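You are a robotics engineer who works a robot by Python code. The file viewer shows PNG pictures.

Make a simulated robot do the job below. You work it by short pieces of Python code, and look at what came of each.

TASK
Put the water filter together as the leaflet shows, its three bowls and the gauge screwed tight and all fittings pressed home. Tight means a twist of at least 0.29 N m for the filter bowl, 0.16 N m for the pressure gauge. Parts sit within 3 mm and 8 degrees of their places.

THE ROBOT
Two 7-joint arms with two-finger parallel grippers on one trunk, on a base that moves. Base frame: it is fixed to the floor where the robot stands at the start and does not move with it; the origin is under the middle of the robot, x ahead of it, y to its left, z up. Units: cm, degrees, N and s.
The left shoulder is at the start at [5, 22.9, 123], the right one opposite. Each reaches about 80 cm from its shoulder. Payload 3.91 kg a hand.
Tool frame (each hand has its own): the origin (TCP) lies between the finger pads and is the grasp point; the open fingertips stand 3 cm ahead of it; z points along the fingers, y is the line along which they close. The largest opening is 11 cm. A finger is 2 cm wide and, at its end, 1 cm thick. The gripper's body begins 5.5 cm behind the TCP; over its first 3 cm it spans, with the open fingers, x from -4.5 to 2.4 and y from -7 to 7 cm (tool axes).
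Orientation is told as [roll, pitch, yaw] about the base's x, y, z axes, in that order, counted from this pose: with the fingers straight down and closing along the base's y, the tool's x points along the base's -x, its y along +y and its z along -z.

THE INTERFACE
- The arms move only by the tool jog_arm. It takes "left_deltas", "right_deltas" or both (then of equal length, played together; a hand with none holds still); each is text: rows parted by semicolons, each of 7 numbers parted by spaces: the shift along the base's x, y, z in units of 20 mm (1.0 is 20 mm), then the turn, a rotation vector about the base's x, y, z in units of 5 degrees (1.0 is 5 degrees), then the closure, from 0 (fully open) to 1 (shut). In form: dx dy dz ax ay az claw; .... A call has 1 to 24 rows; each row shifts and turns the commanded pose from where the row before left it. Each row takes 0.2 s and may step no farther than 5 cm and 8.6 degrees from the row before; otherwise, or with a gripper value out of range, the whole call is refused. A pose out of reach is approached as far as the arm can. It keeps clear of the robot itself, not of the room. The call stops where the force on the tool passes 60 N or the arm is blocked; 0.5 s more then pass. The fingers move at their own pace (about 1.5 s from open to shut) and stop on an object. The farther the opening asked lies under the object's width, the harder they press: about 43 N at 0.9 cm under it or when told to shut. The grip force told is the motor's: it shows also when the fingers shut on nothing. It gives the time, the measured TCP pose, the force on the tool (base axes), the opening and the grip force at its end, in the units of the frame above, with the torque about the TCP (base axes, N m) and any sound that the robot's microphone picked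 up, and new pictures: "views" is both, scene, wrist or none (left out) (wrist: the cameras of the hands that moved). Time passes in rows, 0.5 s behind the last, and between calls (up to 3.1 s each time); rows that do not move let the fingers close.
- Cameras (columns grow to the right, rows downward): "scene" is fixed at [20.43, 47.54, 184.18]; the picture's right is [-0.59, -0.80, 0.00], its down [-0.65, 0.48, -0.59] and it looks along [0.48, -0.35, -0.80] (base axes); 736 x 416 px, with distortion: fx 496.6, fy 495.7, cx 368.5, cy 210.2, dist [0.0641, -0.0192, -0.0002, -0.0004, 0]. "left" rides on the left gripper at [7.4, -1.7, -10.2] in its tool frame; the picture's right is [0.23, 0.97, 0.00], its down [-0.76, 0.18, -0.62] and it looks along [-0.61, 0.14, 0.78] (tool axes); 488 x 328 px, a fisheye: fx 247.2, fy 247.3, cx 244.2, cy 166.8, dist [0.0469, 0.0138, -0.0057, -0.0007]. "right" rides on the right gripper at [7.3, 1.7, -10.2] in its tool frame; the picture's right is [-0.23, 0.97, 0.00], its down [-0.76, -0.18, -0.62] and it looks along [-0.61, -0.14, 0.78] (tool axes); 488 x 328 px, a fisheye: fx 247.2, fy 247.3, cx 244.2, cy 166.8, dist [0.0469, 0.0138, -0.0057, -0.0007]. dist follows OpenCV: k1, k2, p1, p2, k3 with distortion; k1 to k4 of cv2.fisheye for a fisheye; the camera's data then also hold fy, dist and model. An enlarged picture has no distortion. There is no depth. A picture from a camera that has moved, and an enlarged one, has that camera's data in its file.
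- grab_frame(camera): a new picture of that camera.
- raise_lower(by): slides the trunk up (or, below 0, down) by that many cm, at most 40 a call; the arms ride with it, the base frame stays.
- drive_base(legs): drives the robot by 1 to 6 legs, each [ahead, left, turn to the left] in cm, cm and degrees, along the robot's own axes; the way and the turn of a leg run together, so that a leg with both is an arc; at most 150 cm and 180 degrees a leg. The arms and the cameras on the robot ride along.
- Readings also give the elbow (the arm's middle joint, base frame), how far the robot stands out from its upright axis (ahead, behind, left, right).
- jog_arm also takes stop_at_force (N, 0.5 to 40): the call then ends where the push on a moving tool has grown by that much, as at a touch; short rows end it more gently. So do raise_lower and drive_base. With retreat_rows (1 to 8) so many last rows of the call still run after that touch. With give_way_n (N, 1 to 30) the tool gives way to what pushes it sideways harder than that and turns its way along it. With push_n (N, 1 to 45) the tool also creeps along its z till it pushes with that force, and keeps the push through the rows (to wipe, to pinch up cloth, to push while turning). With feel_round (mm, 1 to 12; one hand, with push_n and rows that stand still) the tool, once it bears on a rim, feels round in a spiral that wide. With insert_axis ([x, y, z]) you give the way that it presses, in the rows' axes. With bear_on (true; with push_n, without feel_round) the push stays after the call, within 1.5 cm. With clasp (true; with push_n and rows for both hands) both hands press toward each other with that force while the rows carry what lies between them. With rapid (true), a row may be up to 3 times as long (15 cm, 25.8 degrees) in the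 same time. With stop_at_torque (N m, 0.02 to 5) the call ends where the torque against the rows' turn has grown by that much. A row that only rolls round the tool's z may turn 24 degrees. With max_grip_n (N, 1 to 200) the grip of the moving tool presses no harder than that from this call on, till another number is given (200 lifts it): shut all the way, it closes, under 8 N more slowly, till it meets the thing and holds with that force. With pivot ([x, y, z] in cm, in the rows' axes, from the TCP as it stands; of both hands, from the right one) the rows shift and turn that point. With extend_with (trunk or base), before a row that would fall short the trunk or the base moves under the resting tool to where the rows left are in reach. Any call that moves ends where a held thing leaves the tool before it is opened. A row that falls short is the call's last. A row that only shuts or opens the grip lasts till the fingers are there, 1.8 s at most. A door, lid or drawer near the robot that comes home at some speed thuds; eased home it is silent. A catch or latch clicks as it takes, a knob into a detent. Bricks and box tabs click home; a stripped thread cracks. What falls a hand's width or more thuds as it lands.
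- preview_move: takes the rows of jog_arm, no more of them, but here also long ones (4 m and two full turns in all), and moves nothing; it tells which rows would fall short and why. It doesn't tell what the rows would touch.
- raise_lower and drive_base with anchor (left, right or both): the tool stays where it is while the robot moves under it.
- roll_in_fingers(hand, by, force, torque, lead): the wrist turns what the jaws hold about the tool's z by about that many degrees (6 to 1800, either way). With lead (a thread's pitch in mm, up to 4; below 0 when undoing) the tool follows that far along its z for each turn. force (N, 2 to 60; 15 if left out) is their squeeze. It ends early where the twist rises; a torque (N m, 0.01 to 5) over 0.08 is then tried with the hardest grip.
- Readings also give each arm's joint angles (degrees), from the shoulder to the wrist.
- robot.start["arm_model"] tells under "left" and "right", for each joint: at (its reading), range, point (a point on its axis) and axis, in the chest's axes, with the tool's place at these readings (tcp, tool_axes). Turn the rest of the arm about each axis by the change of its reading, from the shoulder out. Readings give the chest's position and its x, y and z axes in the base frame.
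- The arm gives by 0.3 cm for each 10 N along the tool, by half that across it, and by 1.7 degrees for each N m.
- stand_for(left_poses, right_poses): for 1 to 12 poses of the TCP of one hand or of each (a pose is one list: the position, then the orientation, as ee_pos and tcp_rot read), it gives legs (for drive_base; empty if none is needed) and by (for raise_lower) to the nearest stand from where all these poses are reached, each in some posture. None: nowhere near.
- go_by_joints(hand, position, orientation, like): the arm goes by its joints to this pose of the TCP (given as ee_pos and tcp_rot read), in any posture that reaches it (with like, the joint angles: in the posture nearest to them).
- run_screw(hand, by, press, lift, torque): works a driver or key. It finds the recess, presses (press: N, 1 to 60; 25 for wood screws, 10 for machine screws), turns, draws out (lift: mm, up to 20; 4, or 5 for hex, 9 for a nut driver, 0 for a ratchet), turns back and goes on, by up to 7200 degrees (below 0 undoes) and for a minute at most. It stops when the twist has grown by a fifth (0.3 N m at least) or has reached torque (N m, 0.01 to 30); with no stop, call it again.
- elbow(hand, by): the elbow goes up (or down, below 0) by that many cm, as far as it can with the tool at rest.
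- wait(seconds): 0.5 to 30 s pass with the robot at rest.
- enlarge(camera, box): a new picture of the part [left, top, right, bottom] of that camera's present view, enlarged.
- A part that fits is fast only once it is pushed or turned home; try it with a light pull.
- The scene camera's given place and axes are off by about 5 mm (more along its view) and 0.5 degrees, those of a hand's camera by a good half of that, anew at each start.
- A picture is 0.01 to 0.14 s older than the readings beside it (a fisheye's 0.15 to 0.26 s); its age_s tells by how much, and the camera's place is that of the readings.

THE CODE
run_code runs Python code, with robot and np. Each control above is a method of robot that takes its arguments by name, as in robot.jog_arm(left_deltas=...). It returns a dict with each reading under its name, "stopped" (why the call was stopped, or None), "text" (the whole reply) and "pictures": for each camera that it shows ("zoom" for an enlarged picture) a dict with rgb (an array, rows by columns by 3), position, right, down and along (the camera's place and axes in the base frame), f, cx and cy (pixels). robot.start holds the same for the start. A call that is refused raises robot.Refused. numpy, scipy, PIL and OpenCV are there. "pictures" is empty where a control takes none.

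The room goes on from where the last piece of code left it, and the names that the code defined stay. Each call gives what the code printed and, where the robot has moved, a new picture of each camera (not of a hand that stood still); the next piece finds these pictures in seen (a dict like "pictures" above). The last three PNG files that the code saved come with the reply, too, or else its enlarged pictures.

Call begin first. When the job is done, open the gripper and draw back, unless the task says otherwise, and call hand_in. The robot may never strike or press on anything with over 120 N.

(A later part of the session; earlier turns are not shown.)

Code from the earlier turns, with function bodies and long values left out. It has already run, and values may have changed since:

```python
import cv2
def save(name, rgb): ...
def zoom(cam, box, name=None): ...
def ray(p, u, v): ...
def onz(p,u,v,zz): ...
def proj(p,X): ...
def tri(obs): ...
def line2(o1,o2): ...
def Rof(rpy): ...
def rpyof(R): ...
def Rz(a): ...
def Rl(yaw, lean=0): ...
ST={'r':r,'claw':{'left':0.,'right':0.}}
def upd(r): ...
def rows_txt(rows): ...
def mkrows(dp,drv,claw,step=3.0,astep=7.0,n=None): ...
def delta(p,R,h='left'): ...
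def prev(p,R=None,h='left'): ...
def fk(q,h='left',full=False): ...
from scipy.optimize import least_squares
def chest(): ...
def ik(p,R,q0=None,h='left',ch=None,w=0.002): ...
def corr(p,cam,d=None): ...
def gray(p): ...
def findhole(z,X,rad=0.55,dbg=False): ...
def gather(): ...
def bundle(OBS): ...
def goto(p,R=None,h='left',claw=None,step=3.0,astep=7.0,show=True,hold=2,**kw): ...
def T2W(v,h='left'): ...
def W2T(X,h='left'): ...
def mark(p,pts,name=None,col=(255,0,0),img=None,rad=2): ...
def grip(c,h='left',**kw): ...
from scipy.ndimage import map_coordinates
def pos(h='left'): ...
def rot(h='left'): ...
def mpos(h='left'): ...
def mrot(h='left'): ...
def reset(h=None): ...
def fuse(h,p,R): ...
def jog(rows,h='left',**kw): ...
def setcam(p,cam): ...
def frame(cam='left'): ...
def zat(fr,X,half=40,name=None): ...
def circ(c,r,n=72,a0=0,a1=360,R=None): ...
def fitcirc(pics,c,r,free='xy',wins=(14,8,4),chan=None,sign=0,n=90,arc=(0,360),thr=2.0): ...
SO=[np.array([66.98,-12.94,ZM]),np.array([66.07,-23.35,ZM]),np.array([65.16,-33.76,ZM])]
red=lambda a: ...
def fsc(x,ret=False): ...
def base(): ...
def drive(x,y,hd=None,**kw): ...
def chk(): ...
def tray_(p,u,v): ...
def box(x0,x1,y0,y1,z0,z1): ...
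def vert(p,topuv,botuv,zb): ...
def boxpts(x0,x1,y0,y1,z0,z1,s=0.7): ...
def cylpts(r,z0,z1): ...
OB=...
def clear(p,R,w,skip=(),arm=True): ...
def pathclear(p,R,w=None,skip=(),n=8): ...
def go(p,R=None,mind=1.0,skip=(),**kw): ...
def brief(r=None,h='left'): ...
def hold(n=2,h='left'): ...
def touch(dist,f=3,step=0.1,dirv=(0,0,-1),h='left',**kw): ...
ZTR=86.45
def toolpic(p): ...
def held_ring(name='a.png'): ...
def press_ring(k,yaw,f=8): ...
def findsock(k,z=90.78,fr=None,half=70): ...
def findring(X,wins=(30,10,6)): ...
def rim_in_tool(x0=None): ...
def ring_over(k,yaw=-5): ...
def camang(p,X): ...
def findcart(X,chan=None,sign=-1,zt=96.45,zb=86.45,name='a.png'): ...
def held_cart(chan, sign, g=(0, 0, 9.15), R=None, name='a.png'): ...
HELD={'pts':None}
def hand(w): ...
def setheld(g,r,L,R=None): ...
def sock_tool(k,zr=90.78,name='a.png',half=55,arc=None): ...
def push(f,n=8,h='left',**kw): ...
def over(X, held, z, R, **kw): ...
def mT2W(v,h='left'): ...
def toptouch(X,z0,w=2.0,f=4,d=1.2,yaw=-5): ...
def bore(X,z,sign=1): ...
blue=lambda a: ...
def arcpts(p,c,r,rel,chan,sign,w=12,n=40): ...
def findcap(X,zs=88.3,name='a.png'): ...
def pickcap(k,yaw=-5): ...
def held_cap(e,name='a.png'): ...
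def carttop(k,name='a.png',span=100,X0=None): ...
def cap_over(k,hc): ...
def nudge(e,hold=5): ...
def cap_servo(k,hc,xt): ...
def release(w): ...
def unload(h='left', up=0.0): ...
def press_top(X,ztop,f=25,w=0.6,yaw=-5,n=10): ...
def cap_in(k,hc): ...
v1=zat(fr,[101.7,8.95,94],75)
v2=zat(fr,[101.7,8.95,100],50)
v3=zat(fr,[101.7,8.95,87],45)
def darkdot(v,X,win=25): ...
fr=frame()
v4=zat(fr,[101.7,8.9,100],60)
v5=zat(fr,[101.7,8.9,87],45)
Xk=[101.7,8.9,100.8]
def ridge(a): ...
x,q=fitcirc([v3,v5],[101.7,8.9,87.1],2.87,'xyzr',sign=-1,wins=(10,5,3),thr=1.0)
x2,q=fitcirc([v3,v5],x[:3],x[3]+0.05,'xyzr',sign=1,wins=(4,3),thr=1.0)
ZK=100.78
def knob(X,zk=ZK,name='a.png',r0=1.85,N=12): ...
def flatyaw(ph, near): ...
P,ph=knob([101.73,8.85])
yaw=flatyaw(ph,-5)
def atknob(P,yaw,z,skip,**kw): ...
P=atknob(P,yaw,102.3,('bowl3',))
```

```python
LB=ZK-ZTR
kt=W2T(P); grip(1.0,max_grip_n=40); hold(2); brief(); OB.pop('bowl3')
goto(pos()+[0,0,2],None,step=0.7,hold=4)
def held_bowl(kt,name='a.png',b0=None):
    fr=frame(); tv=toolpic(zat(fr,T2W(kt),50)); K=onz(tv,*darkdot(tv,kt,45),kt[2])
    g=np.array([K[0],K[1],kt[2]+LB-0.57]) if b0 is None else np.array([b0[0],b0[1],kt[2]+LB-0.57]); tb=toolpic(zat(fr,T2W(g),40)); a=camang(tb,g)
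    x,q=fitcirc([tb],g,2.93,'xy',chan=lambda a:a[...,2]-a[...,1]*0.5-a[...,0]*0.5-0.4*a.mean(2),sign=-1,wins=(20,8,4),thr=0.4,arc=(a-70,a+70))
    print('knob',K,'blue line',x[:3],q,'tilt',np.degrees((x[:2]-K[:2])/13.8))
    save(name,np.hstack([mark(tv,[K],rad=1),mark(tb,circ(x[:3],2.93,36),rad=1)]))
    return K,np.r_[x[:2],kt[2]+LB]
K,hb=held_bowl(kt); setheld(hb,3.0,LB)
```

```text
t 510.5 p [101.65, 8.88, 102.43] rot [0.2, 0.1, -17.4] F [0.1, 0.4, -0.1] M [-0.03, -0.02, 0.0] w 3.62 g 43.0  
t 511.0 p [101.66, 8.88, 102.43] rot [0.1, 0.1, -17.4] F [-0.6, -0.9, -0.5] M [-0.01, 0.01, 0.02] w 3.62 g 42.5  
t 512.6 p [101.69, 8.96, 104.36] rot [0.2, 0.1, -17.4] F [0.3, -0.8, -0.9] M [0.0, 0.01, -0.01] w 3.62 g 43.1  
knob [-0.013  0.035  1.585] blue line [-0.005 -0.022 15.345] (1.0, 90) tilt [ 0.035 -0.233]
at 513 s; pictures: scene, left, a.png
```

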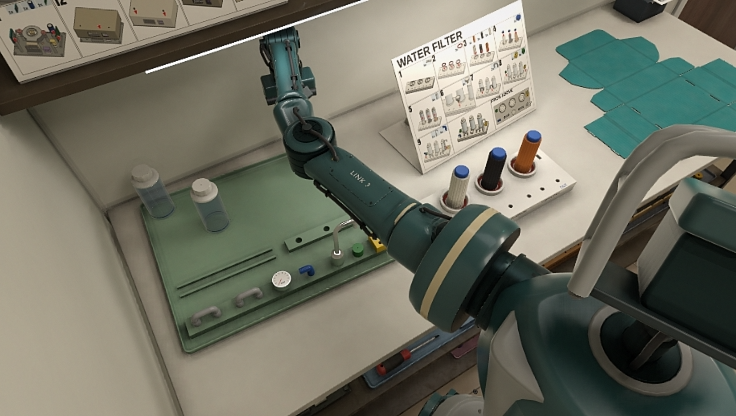

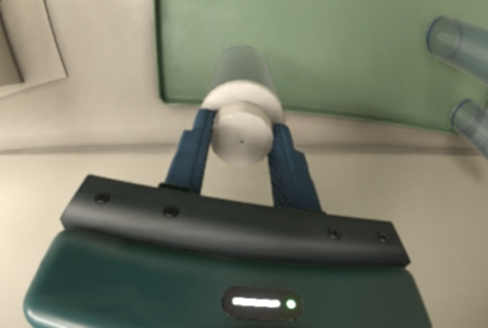

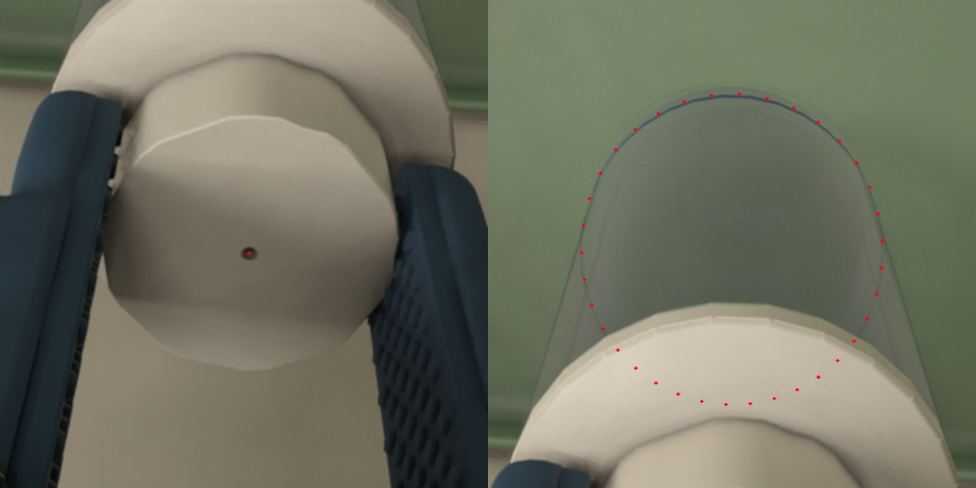

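```python
go([98,8,105.3],Rl(-15),step=2)
go([78,2,106],Rl(-5),step=2.5)
go([74,-1,113.5],Rl(-5),step=2.5)
r=upd(robot.raise_lower(by=4.5)); upd(robot.wait(seconds=0.6)); reset(); brief(); print(r['trunk travel left (down, up)'])
go([72,-3,118.6],Rl(-5),hold=3)
K,hb=held_bowl(kt)
go([SO[2][0],SO[2][1],118.6],Rl(-5),step=2.5,hold=6,mind=0.8)
print(ST['r']['left_joint angles'])
xs,v=sock_tool(2,name='b.png',half=40,arc=None)
```

```text
t 513.6 p [97.96, 8.02, 105.14] rot [0.0, 0.0, -15.0] F [0.1, 0.6, -1.2] M [0.05, 0.01, -0.02] w 3.62 g 42.6  
t 515.8 p [77.83, 2.13, 106.18] rot [0.0, -0.3, -5.1] F [0.0, 0.0, -0.4] M [0.0, -0.01, 0.02] w 3.62 g 43.2  
t 517.2 p [74.1, -0.74, 113.56] rot [0.1, -0.2, -5.2] F [-0.7, -0.6, -1.1] M [0.0, -0.04, 0.05] w 3.62 g 42.9  
t 518.9 p [74.02, -0.7, 118.04] rot [0.1, -0.2, -5.2] F [-0.1, -0.2, -1.6] M [0.01, 0.06, -0.01] w 3.62 g 43.1  
[-48.7, 1.6]
t 520.0 p [71.89, -3.15, 118.51] rot [-0.1, 0.6, -5.0] F [0.1, -0.8, -1.3] M [0.0, -0.01, -0.01] w 3.62 g 43.3  
knob [-0.031  0.045  1.585] blue line [-0.01  -0.016 15.345] (0.67, 78) tilt [ 0.085 -0.255]
t 523.9 p [65.11, -33.74, 118.53] rot [-0.3, 0.2, -5.0] F [0.5, 0.2, -1.6] M [0.02, 0.01, 0.03] w 3.62 g 43.3  
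[94.6, 38.6, -75.6, 59.0, 84.2, -106.4, 91.0]
socket 2 [-0.107  0.024] (1.0, 60) [-0.061  0.028] (0.98, 59)
at 524 s; pictures: scene, right, left, a.png, b.png
```

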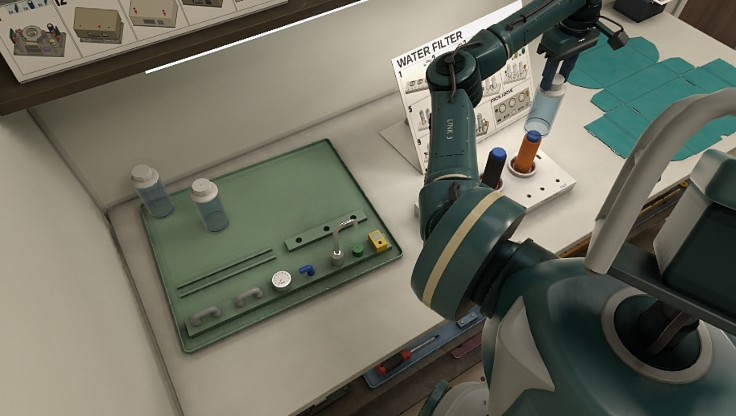

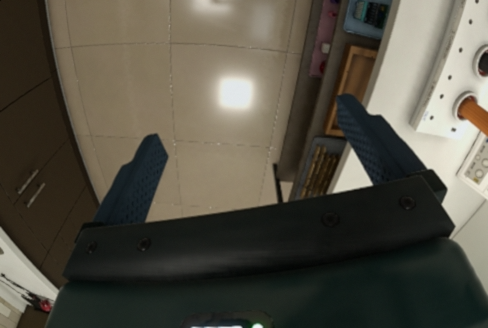

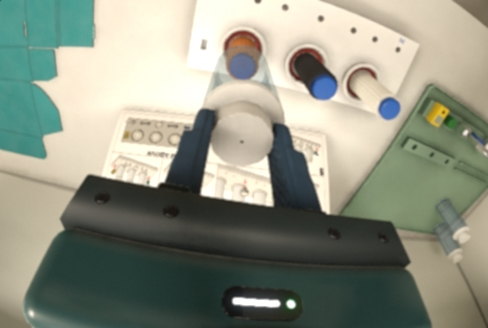

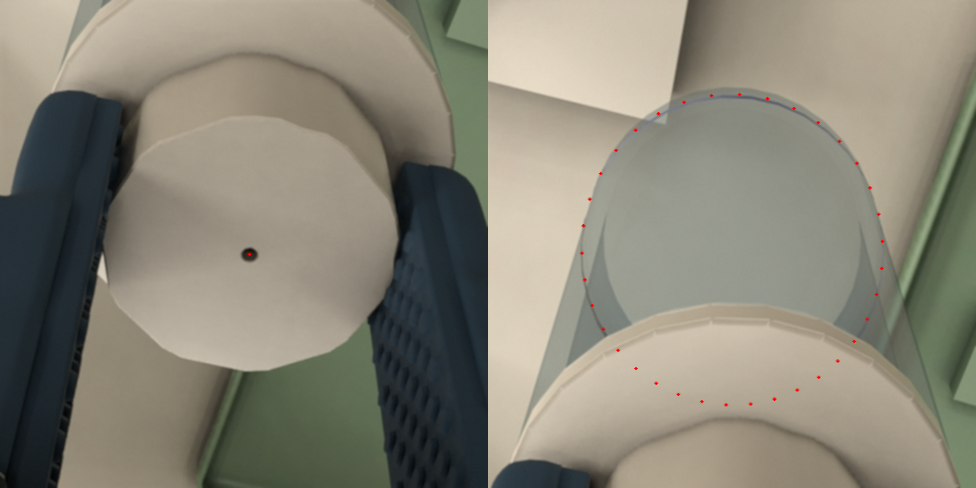

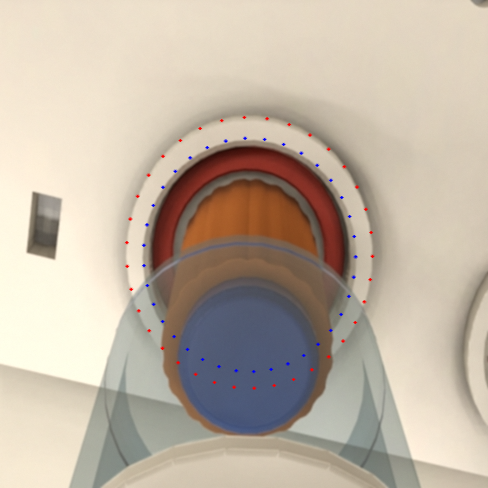

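```python
def bowl_down(k,hb,yaw=-5):
    R_=Rl(yaw); X=SO[k]+[-0.03,0,0]
    r=over(X,hb,102.0,R_,hold=3)
    r=over(X,hb,97,R_,step=0.5,hold=0,stop_at_force=3.5)
    if r['stopped']: raise RuntimeError('touched')
    r=over(X,hb,91.5,R_,step=0.6,hold=5,stop_at_force=3.5)
    if r['stopped']: raise RuntimeError('touched')
    for i in range(4):
        xs,v=sock_tool(k,half=40,arc=None); e=xs-T2W(hb); print('err',e)
        if np.linalg.norm(e[:2])<0.08: break
        nudge([e[0]*0.8,e[1]*0.8,0])
bowl_down(2,hb)
```

```text
t 524.8 p [65.1, -33.75, 118.08] rot [0.2, -0.1, -5.0] F [-0.2, -0.8, -1.2] M [0.02, -0.01, -0.01] w 3.62 g 43.3  
t 527.5 p [65.18, -33.79, 112.88] rot [0.1, -0.1, -5.0] F [-0.1, -0.7, -1.8] M [0.02, 0.02, 0.01] w 3.62 g 42.8  
t 530.9 p [65.42, -33.71, 107.16] rot [0.2, -0.1, -5.0] F [0.5, -0.1, -0.8] M [0.0, 0.01, -0.01] w 3.62 g 43.3  
socket 2 [-0.143 -0.036] (0.96, 47) [-0.15  -0.036] (0.93, 59)
err [-0.189 -0.033 -0.688]
socket 2 [-0.088  0.014] (0.91, 46) [-0.094  0.021] (0.95, 56)
err [ 0.004  0.069 -0.672]
at 532 s; pictures: scene, left, a.png
```

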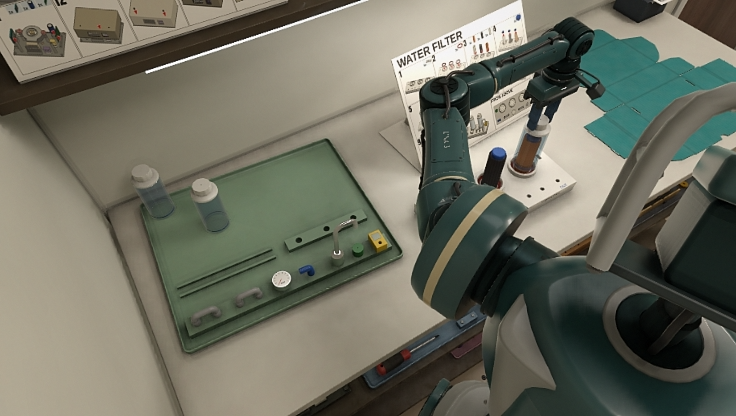

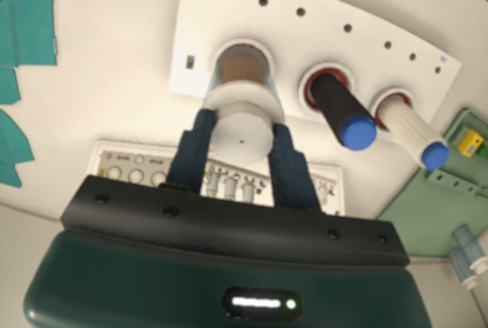

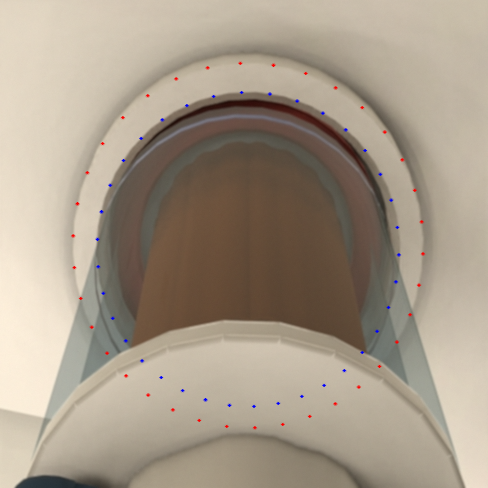

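```python
r=touch(2.0,f=5,step=0.09); print('bottom z',mT2W(hb)[2])
hold(3); brief()
xs,v=sock_tool(2,half=40); print(xs-T2W(hb))
fs=frame('scene'); zat(fs,SO[2]+[0,0,5],35,'b.png')
print([l for l in ST['r']['text'].split('\n') if 'allow' in l])
```

```text
t 534.5 p [65.2, -33.73, 106.71] rot [0.2, -0.1, -4.9] F [2.2, -1.9, -1.7] M [0.0, 0.01, 0.0] w 3.62 g 43.1 STOP: stopped in row 9 (left hand): the force on the tool changed by as much as was asked; the commanded pose now lies on the row's line, as far along as th 
bottom z 90.79476604257836
t 535.2 p [65.2, -33.73, 106.71] rot [0.2, -0.1, -4.9] F [1.5, -1.7, -2.0] M [0.01, 0.02, 0.01] w 3.62 g 43.1  
socket 2 [-0.136 -0.04 ] (0.93, 43) [-0.137 -0.04 ] (0.9, 58)
[-0.089  0.002 -0.013]
["left joints allow a turn about the tool's z of: [260.0, -80.0]"]
at 535 s; pictures: scene, left, a.png, b.png
```

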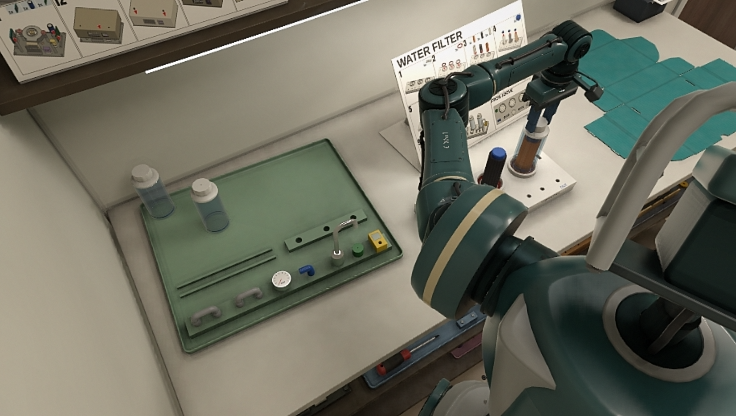

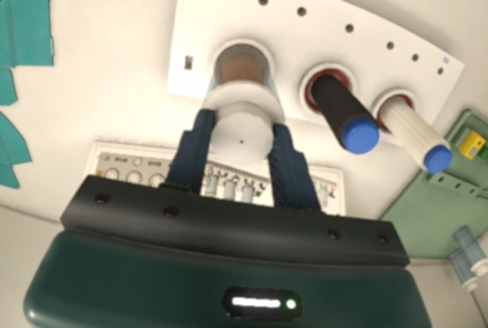

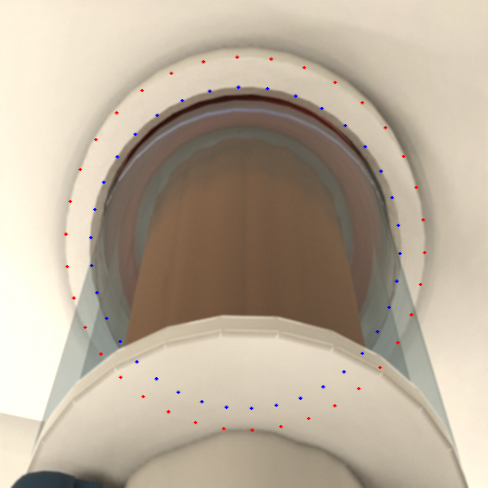

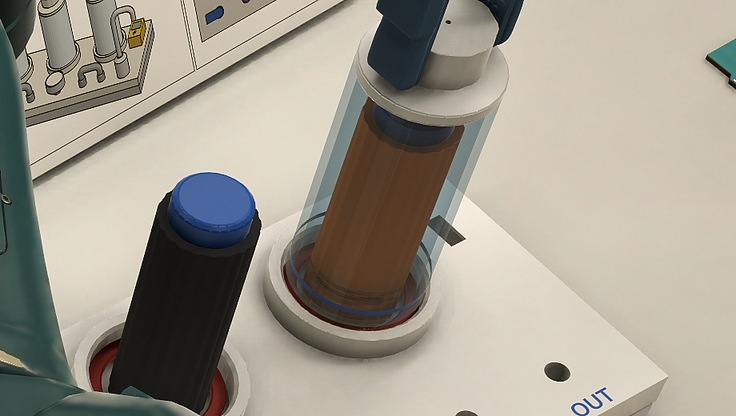

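```python
def turn(deg,step=8,h='left',holdn=2,**kw):
    n=int(np.ceil(abs(deg)/step)); c=ST['claw'][h]
    r=jog([[0,0,0,0,0,deg/n/5,c]]*n+[[0]*6+[c]]*holdn,h,**kw); brief(r,h); return r
r=turn(-90,push_n=4,stop_at_torque=0.2)
r=turn(-90,push_n=4,stop_at_torque=0.2)
fs=frame('scene'); zat(fs,SO[2]+[0,0,5],35,'b.png')
```

```text
t 538.2 p [65.21, -33.81, 106.64] rot [0.3, -0.1, -94.9] F [3.0, -1.7, 2.8] M [0.08, 0.01, 0.08] w 3.61 g 42.7  
t 541.2 p [64.94, -33.88, 106.62] rot [0.2, -0.1, 175.3] F [3.0, -1.9, 1.9] M [0.12, -0.02, 0.06] w 3.61 g 43.2
at 541 s; pictures: scene, left, b.png
```

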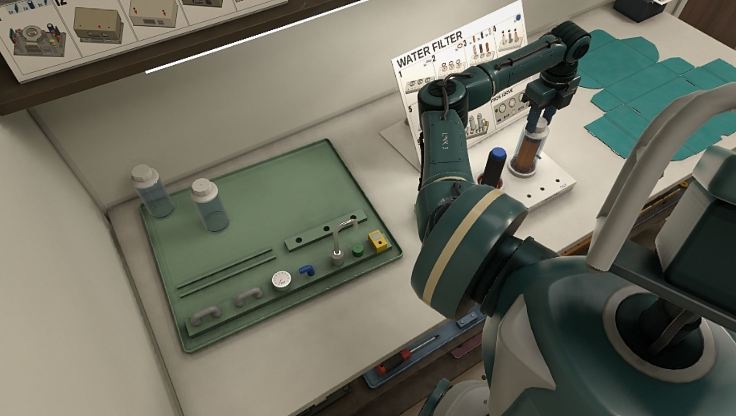

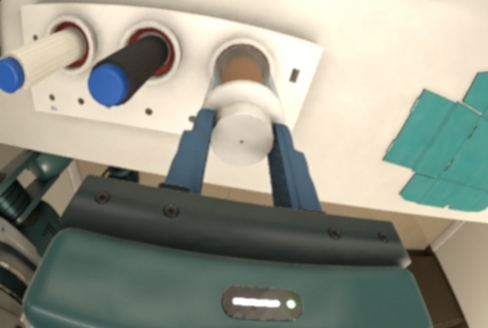

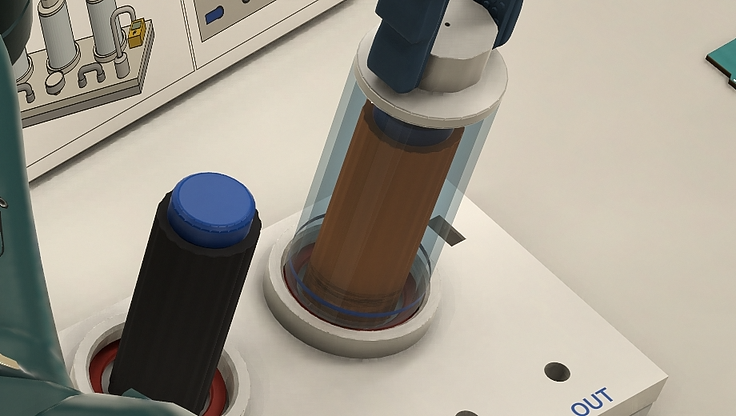

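```python
def knobpos(z):
    X=T2W([0,0,0]); X[2]=z
    v=zat(frame(),X,45); return onz(v,*darkdot(v,X,45),z),v
def jinfo(): print(ST['r']['left_joint angles'],[l for l in ST['r']['text'].split('\n') if 'allow' in l])
grip(0.55); hold(3); reset(); brief()
Pa,va_=knobpos(104.95); print(Pa-SO[2])
r=turn(120,step=20,holdn=4); Pb,vb_=knobpos(104.95); print(Pb-SO[2])
r=turn(120,step=20,holdn=4); Pc,vc_=knobpos(104.95); print(Pc-SO[2]); jinfo()
Xq=np.r_[Pc[:2],104.95]
print(tri([(v,*darkdot(v,Xq,45)) for v in(va_,vb_,vc_)]))
```

```text
t 542.4 p [64.93, -33.89, 106.63] rot [0.2, -0.1, 175.2] F [-0.1, 1.4, 0.0] M [-0.02, -0.01, 0.01] w 4.91 g 0.1  
t 543.1 p [64.94, -33.89, 106.63] rot [0.2, -0.1, 175.2] F [0.0, -0.2, 0.1] M [-0.03, 0.0, 0.0] w 4.91 g 0.0  
[-0.102 -0.158 15.4  ]
t 545.2 p [64.96, -33.81, 106.24] rot [0.2, 0.0, -64.9] F [0.3, 0.1, 0.2] M [0.0, 0.03, -0.03] w 4.91 g 0.1  
[ 0.179 -0.144 15.4  ]
t 547.3 p [64.99, -33.89, 106.32] rot [0.2, -0.2, 55.2] F [0.5, 0.2, -0.1] M [0.0, 0.0, 0.01] w 4.91 g 0.1  
[-0.066  0.01  15.4  ]
[73.7, 38.3, -61.7, 62.7, 70.3, -99.8, 150.7] ["left joints allow a turn about the tool's z of: [320.0, -20.0]"]
(array([ 65.161, -33.85 , 105.119]), [0.05401756652690109, 0.110906420529695, 0.10756135421530888])
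at 547 s; pictures: scene, left, 1023_zoom.png, 1026_zoom.png, 1029_zoom.png
```

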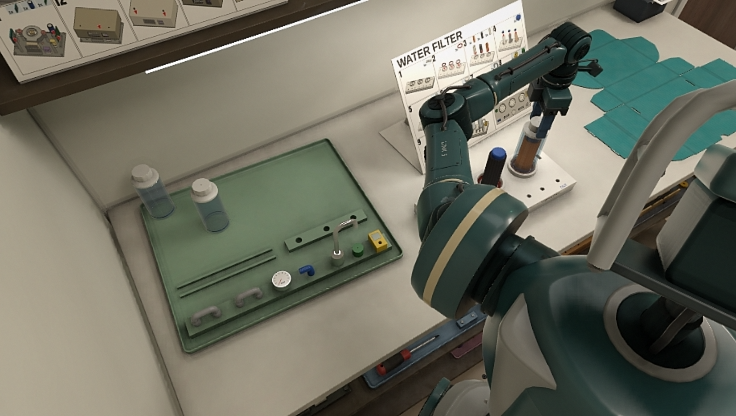

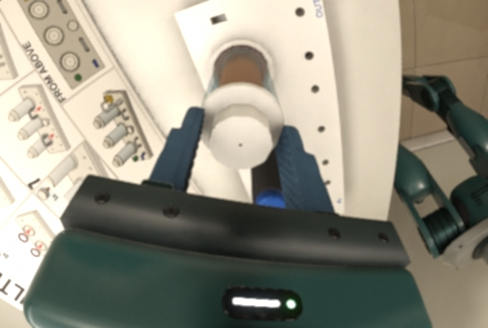

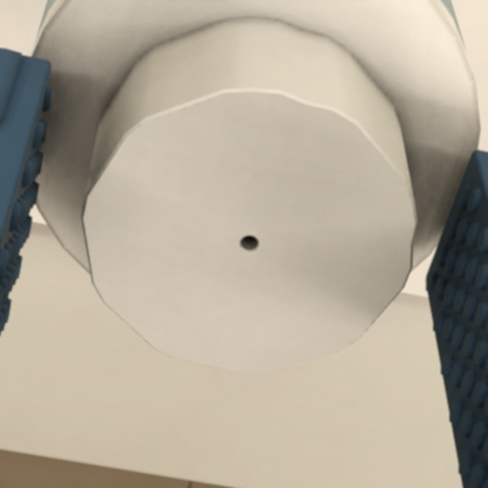

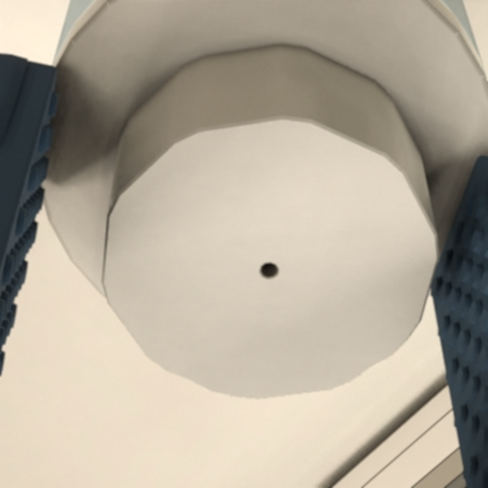

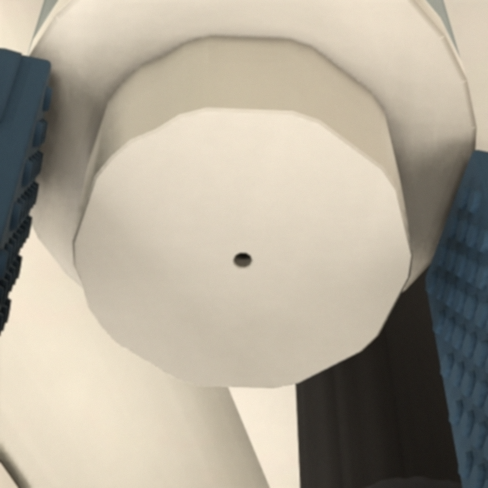

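```python
KX=np.array([65.16,-33.83])
goto([KX[0],KX[1],106.6],Rl(55),hold=4)
grip(1.0,max_grip_n=20); hold(2); brief()
def stroke(deg,chunk=100,tq=0.17,pn=3):
    done=0
    while done<deg-1:
        d=min(chunk,deg-done); y0=ST['r']['left_tcp_rot'][2]
        r=turn(-d,step=8,holdn=0,push_n=pn,stop_at_torque=tq if done==0 else tq-0.05)
        done+=d
        if r['stopped'] or r['left_moment'][2]>0.2: return False
    return True
ok=stroke(300); jinfo()
fs=frame('scene'); zat(fs,SO[2]+[0,0,5],35,'b.png')
```

```text
t 548.4 p [65.18, -33.73, 106.56] rot [-0.4, -0.1, 55.1] F [0.2, 0.3, -0.3] M [0.01, -0.01, 0.02] w 4.91 g 0.1  
t 549.8 p [65.16, -33.71, 106.55] rot [-0.3, -0.1, 55.1] F [0.1, -0.6, 0.2] M [-0.01, -0.03, 0.02] w 3.72 g 21.0  
t 550.3 p [65.16, -33.71, 106.55] rot [-0.3, -0.1, 55.1] F [-0.8, -0.7, -0.7] M [0.0, 0.03, -0.01] w 3.72 g 20.8  
t 553.3 p [65.0, -33.79, 106.6] rot [-0.1, -0.1, -44.9] F [-0.3, 0.2, 4.8] M [0.05, 0.01, 0.06] w 3.72 g 20.9  
t 556.3 p [65.15, -33.8, 106.5] rot [-0.1, -0.1, -145.3] F [0.4, -1.0, 2.7] M [-0.02, 0.01, 0.04] w 3.72 g 20.7  
t 559.3 p [65.16, -33.81, 106.49] rot [-0.1, -0.1, 114.9] F [0.2, -0.8, 2.9] M [-0.02, 0.0, 0.08] w 3.72 g 20.5  
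[77.9, 39.8, -70.3, 62.9, 76.1, -96.4, -148.4] ["left joints allow a turn about the tool's z of: [20.0, -330.0]"]
at 559 s; pictures: scene, left, b.png
```

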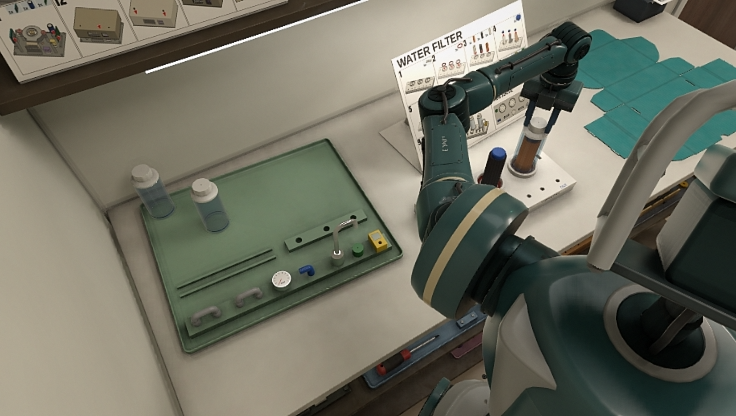

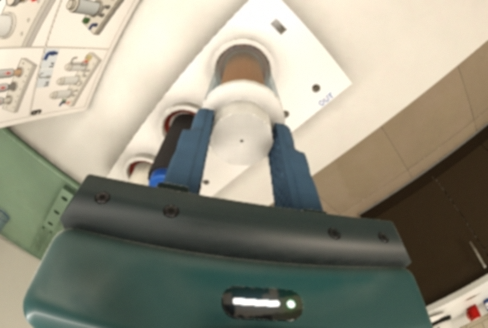

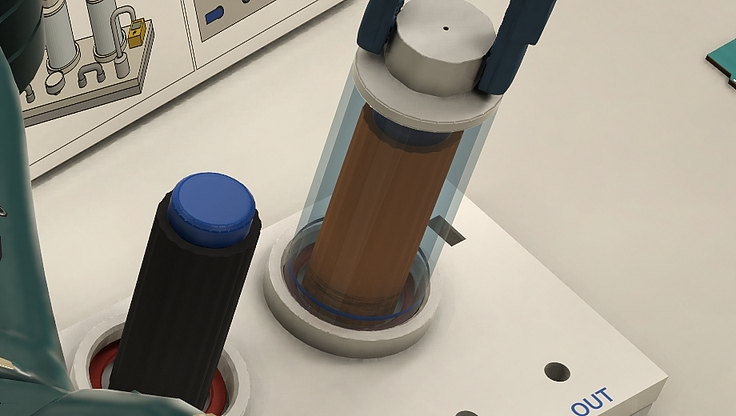

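```python
def knobz(k,z0,name='b.png'):
    fs=frame('scene'); X=np.r_[KX,z0]; v=zat(fs,X,25,name); uv=darkdot(v,X,22); o,d=ray(v,*uv)
    t=np.dot(KX-o[:2],d[:2])/np.dot(d[:2],d[:2]); P=o+t*d; print('knob (scene)',P,uv); return P
def regrip(back,z,f=20):
    unload(); grip(0.55)
    goto([KX[0],KX[1],z+0.15],None,hold=0,show=False)
    turn(back,step=20,holdn=1)
    goto([KX[0],KX[1],z],Rl(rpyof(rot())[2]),hold=3,show=False)
    grip(1.0,max_grip_n=f); hold(1)
P=knobz(2,104.8)
regrip(300,106.35)
ok=stroke(300); print(ok)
P=knobz(2,104.6)
```

```text
knob (scene) [ 65.193 -33.812 104.759] (np.float64(374.68766924520196), np.float64(211.0394901852835))
t 562.1 p [65.16, -33.77, 106.56] rot [-0.1, -0.1, 115.0] F [0.2, 0.3, -0.7] M [-0.01, 0.01, -0.03] w 4.91 g 0.0  
t 566.1 p [65.19, -33.91, 106.47] rot [0.0, 0.0, 55.1] F [-0.5, -0.3, 0.8] M [0.01, 0.0, -0.01] w 4.91 g 0.1  
t 568.4 p [65.15, -33.71, 106.38] rot [0.1, 0.0, 55.0] F [-1.8, 2.3, 0.3] M [-0.01, -0.01, 0.02] w 3.67 g 16.1  
t 571.8 p [65.18, -33.76, 106.24] rot [0.2, 0.0, -44.9] F [-2.3, 1.9, 2.9] M [0.06, 0.0, 0.02] w 3.67 g 16.5  
t 574.8 p [65.16, -33.8, 106.01] rot [0.0, 0.0, -144.5] F [-2.6, 2.3, 2.6] M [0.03, 0.03, 0.05] w 3.66 g 21.0  
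t 577.8 p [65.2, -33.77, 106.0] rot [0.2, -0.1, 115.3] F [-1.6, 2.2, 3.1] M [0.07, 0.03, 0.02] w 3.66 g 20.3  
True
knob (scene) [ 65.192 -33.812 104.555] (np.float64(372.7112038539563), np.float64(216.5394457250024))
at 578 s; pictures: scene, left, b.png
```

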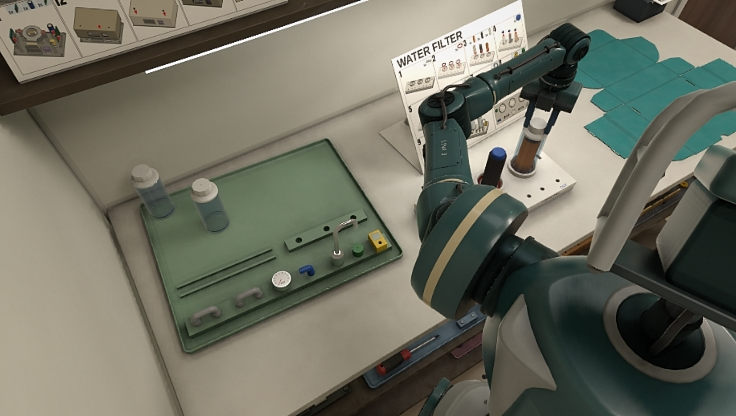

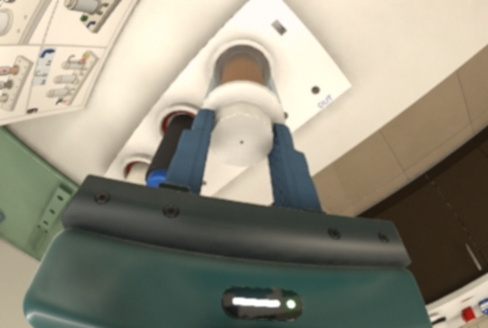

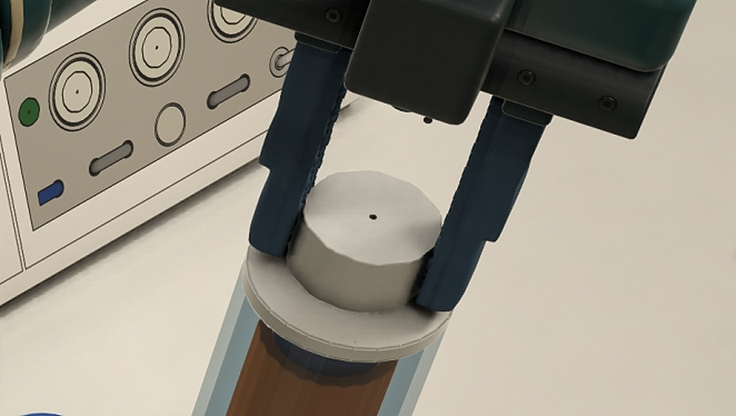

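```python
KX=np.array([65.14,-33.76])
regrip(300,106.15)
ok=stroke(300,chunk=60); print(ok)
P=knobz(2,104.35)
```

```text
t 579.5 p [65.16, -33.89, 105.97] rot [0.2, 0.0, 115.3] F [-0.4, 1.1, 0.5] M [0.0, -0.04, -0.01] w 4.97 g 0.1  
t 583.5 p [65.4, -33.82, 106.39] rot [0.0, 0.1, 55.4] F [-0.1, 0.7, 0.7] M [0.0, -0.01, -0.01] w 4.97 g 0.0  
t 585.9 p [65.12, -33.84, 106.25] rot [-0.4, 0.2, 55.0] F [1.9, -2.9, 0.0] M [0.0, 0.0, -0.01] w 3.56 g 21.3  
t 588.2 p [65.26, -33.82, 105.98] rot [-0.4, 0.1, -4.6] F [3.0, -1.4, 2.2] M [0.03, 0.0, 0.06] w 3.56 g 20.9  
t 590.2 p [65.3, -33.77, 105.93] rot [-0.2, -0.1, -64.6] F [3.2, -0.8, 2.3] M [0.08, -0.03, 0.07] w 3.53 g 20.3  
t 592.3 p [65.31, -33.68, 105.91] rot [-0.2, -0.1, -124.7] F [3.7, 1.0, 2.4] M [0.06, 0.02, 0.06] w 3.53 g 20.7  
t 594.3 p [65.38, -33.72, 106.05] rot [0.0, 0.3, 175.4] F [5.8, -1.1, 1.6] M [0.06, -0.07, 0.06] w 3.53 g 20.5  
t 596.4 p [65.36, -33.76, 106.02] rot [0.0, 0.4, 123.7] F [0.9, -0.2, 0.8] M [-0.02, 0.08, -0.03] w 3.51 g 18.6 STOP: stopped in row 8 (left hand): the torque grew by the amount asked; the commanded pose is now the measured one 
False
knob (scene) [ 65.157 -33.751 104.412] (np.float64(378.7436282206631), np.float64(214.0308751893452))
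at 596 s; pictures: scene, left, b.png
```

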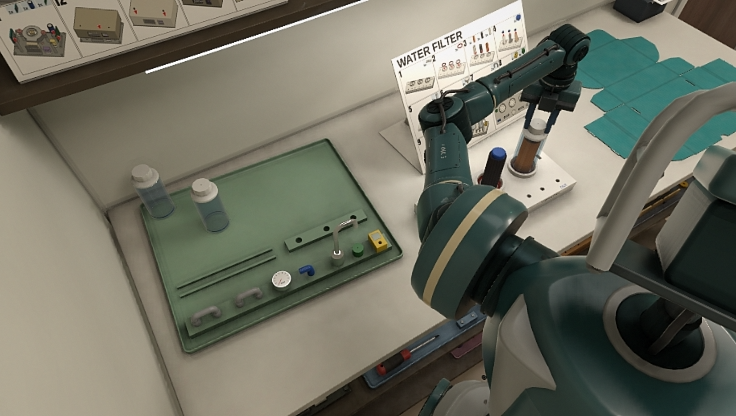

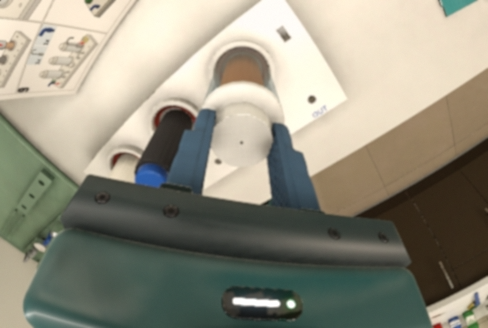

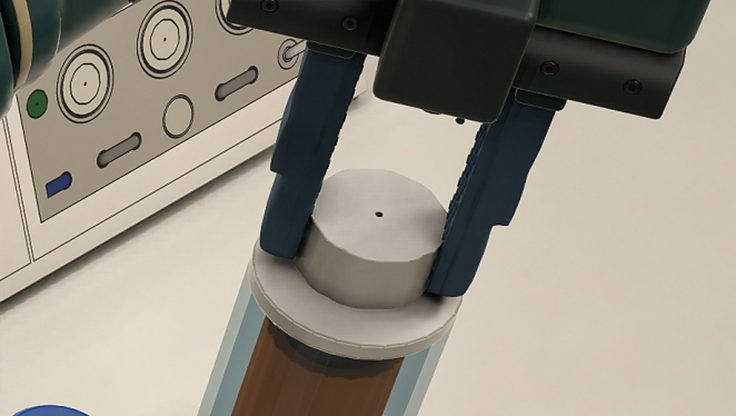

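```python
def meanft(n=4):
    M=[];F=[]
    for i in range(n):
        r=hold(1); M.append(r['left_moment']); F.append(r['left_ft_force'])
    return np.mean(F,0),np.mean(M,0)
def relieve(n=2):
    for i in range(n):
        F,M=meanft(3)
        if np.linalg.norm(F[:2])<1.2: break
        nudge([F[0]*0.035,F[1]*0.035,0],2)
    return F,M
KX=np.array([65.2,-33.8])
regrip(180,106.0,f=45)
print(relieve(3))
def tighten(target,step=2.0,maxn=30,log=None):
    for i in range(maxn):
        c=ST['claw']['left']; jog([[0,0,0,0,0,-step/5,c]]+[[0]*6+[c]]*2)
        F,M=meanft(3); print(i,'yaw',ST['r']['left_tcp_rot'][2],'Mz',round(M[2],3),'F',F.round(1),'w',ST['r']['left_width'])
        if M[2]>=target: return True
    return False
tighten(0.30,step=2,maxn=8)
```

```text
t 597.2 p [65.36, -33.76, 106.02] rot [0.0, 0.4, 123.7] F [0.2, 1.5, -0.4] M [0.01, 0.0, -0.02] w 4.95 g 0.2  
t 600.0 p [64.91, -34.07, 106.08] rot [-0.2, 0.3, -56.3] F [-0.4, 0.8, -0.2] M [0.0, -0.02, 0.04] w 4.95 g 0.0  
t 601.9 p [65.12, -33.75, 105.93] rot [0.0, -0.1, -56.1] F [0.2, 0.1, -0.5] M [-0.02, 0.0, 0.03] w 3.47 g 42.9  
(array([0.067, 0.267, 0.4  ]), array([-0.01 , -0.01 ,  0.013]))
0 yaw -58.0 Mz 0.087 F [-1.5  1.2 -2.8] w 3.47
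1 yaw -59.7 Mz 0.14 F [-1.4  1.6 -3.3] w 3.47
2 yaw -61.8 Mz 0.16 F [-1.4  1.4 -3.1] w 3.47
3 yaw -63.6 Mz 0.207 F [-0.1  3.4 -2.8] w 3.47
4 yaw -65.9 Mz 0.2 F [-1.   1.4 -0.4] w 3.47
5 yaw -67.7 Mz 0.283 F [-1.8  1.9 -5. ] w 3.47
6 yaw -69.8 Mz 0.277 F [-1.1  2.2 -3.6] w 3.47
7 yaw -71.9 Mz 0.337 F [ 1.8 -1.7 -0.2] w 3.47
at 616 s; pictures: scene, left
```

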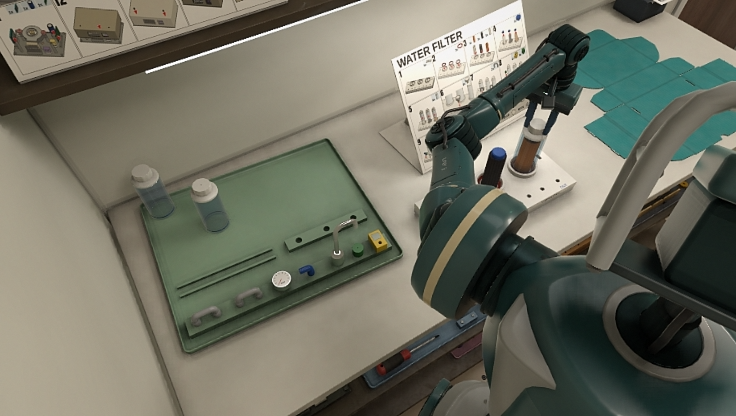

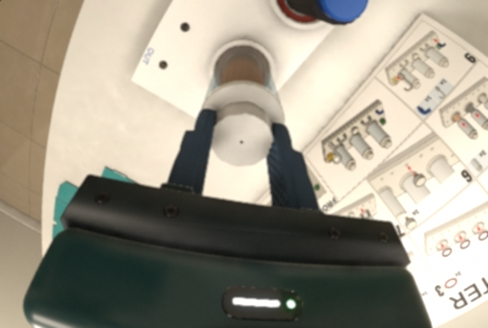

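```python
tighten(0.40,step=1.5,maxn=8)
print(ST['r']['text'][-200:])
grip(0.55); hold(2); reset(); HELD['pts']=None
P=knobz(2,104.3)
OB['c2']=(SO[2][0],SO[2][1],3.0,104.4)
goto(pos()+[0,0,4],None,hold=1)
go([60,-27,110],Rl(-5)); go([57,-22,102],Rl(-5),hold=6)
chk(); save('a.png',frame()['rgb'])
```

```text
0 yaw -73.2 Mz 0.403 F [ 1.7  3.2 -0.1] w 3.47
.25, 14.45, -75.6]
stands out: [62.7, 29.5, 45.7, 45.7]
chest position: [19.42, 14.76, 126.89]
chest axes: [[0.2427, -0.9701, 0.0001], [0.9701, 0.2427, -0.0004], [0.0003, 0.0002, 1.0]]
stops so far: 1
t 619.6 p [65.09, -33.81, 106.02] rot [0.0, 0.0, -73.7] F [0.2, 0.0, 0.5] M [0.02, 0.03, -0.01] w 4.95 g 0.0  
knob (scene) [ 65.19  -33.805 104.349] (np.float64(378.5588759846569), np.float64(214.2200778861108))
t 621.0 p [65.0, -33.92, 109.97] rot [0.0, 0.0, -73.7] F [0.9, 0.1, 0.0] M [0.0, -0.02, -0.03] w 4.95 g 0.0  
t 623.4 p [60.18, -26.84, 110.01] rot [0.1, 0.0, -4.8] F [0.3, -0.6, 0.1] M [0.0, 0.0, 0.01] w 4.95 g 0.0  
t 625.5 p [57.13, -21.83, 102.22] rot [0.1, -0.1, -5.0] F [-0.5, -0.1, 0.4] M [0.03, -0.03, 0.0] w 4.95 g 0.1  
IN [-0.198 -0.208]; OUT [-0.125 -0.037]; g [-0.155 -0.083]; green [-0.298 -0.231]; h2 [-0.183 -0.159]; h3 [-0.174 -0.125]; h5 [-0.151 -0.063]; h6 [-0.139 -0.047]; 
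mean [-0.178 -0.119]
at 626 s; pictures: scene, left, b.png, a.png
```

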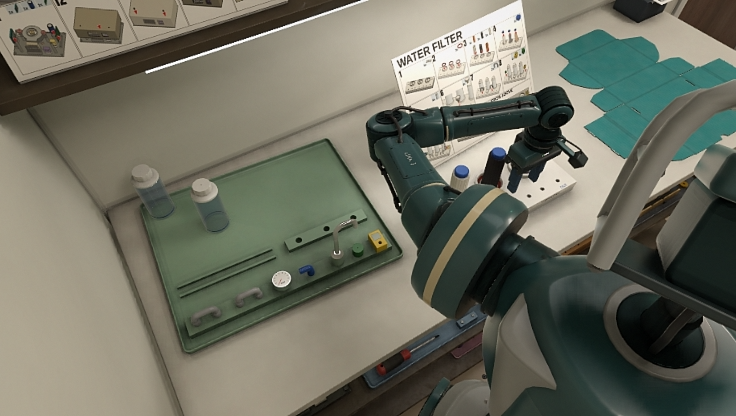

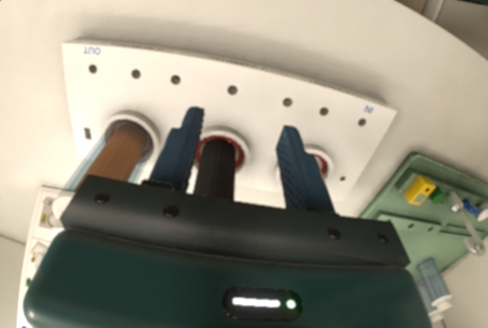

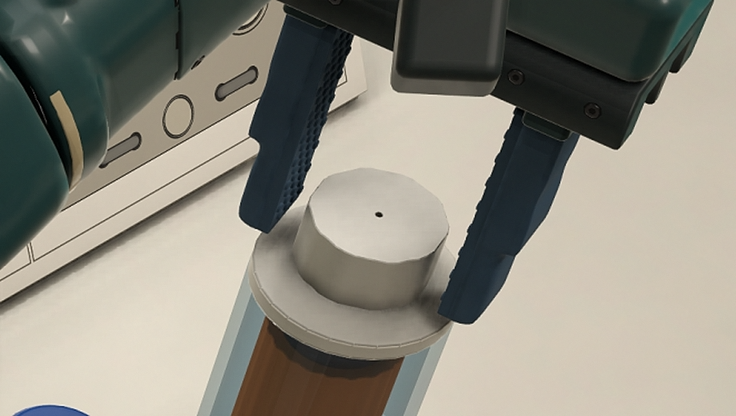

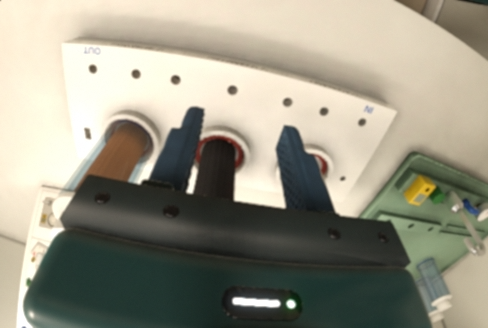

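```python
def trunk(by):
    r=upd(robot.raise_lower(by=by)); upd(robot.wait(seconds=0.6)); reset(); brief(); print(r['trunk travel left (down, up)'])
go([58,-18,111],Rl(-5),claw=0.45); go([72,2,111],Rl(-5))
trunk(-4.5)
go([84,28,105],Rl(-5))
go([97.3,35.1,105.2],Rl(-5),hold=6,step=2)
P,ph=knob([97.3,35.1]); yaw=flatyaw(ph,-5); print(yaw)
P=atknob(P,yaw,102.25,('bowl2',))
```

```text
t 626.8 p [57.86, -18.2, 111.03] rot [0.0, -0.1, -4.9] F [0.0, 0.2, 0.6] M [0.02, 0.02, 0.01] w 6.06 g 0.0  
t 629.2 p [71.83, 2.03, 110.95] rot [-0.1, 0.0, -5.2] F [1.3, -0.5, 0.3] M [0.0, -0.02, -0.02] w 6.06 g 0.1  
t 630.9 p [71.7, 1.97, 106.54] rot [0.0, 0.0, -5.1] F [0.5, 0.3, 0.3] M [-0.01, 0.01, 0.01] w 6.06 g 0.1  
[-44.6, 5.7]
t 633.5 p [83.97, 28.05, 105.12] rot [-0.1, 0.0, -5.2] F [-0.5, 0.2, -0.7] M [0.01, 0.0, 0.01] w 6.06 g 0.0  
t 636.3 p [97.08, 34.96, 104.95] rot [0.0, 0.0, -5.2] F [-0.3, -0.5, 0.1] M [-0.02, 0.02, 0.04] w 6.06 g 0.0  
knob [ 97.336  35.114 100.78 ] r [1.863 0.01  0.009] amp 0.005 corner at 3.4
-11.599858512622689
t 637.2 p [97.34, 35.03, 104.81] rot [0.0, 0.0, -11.4] F [0.1, -0.2, -0.1] M [0.02, 0.02, -0.01] w 4.97 g 0.1  
t 639.6 p [97.39, 35.12, 102.22] rot [0.0, 0.0, -11.4] F [0.4, 0.6, -0.8] M [-0.04, -0.01, -0.02] w 4.97 g 0.1  
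in tool [ 0.025 -0.102  1.451]
in tool [-0.018 -0.017  1.449]
at 641 s; pictures: scene, right, left, a.png, b.png
```

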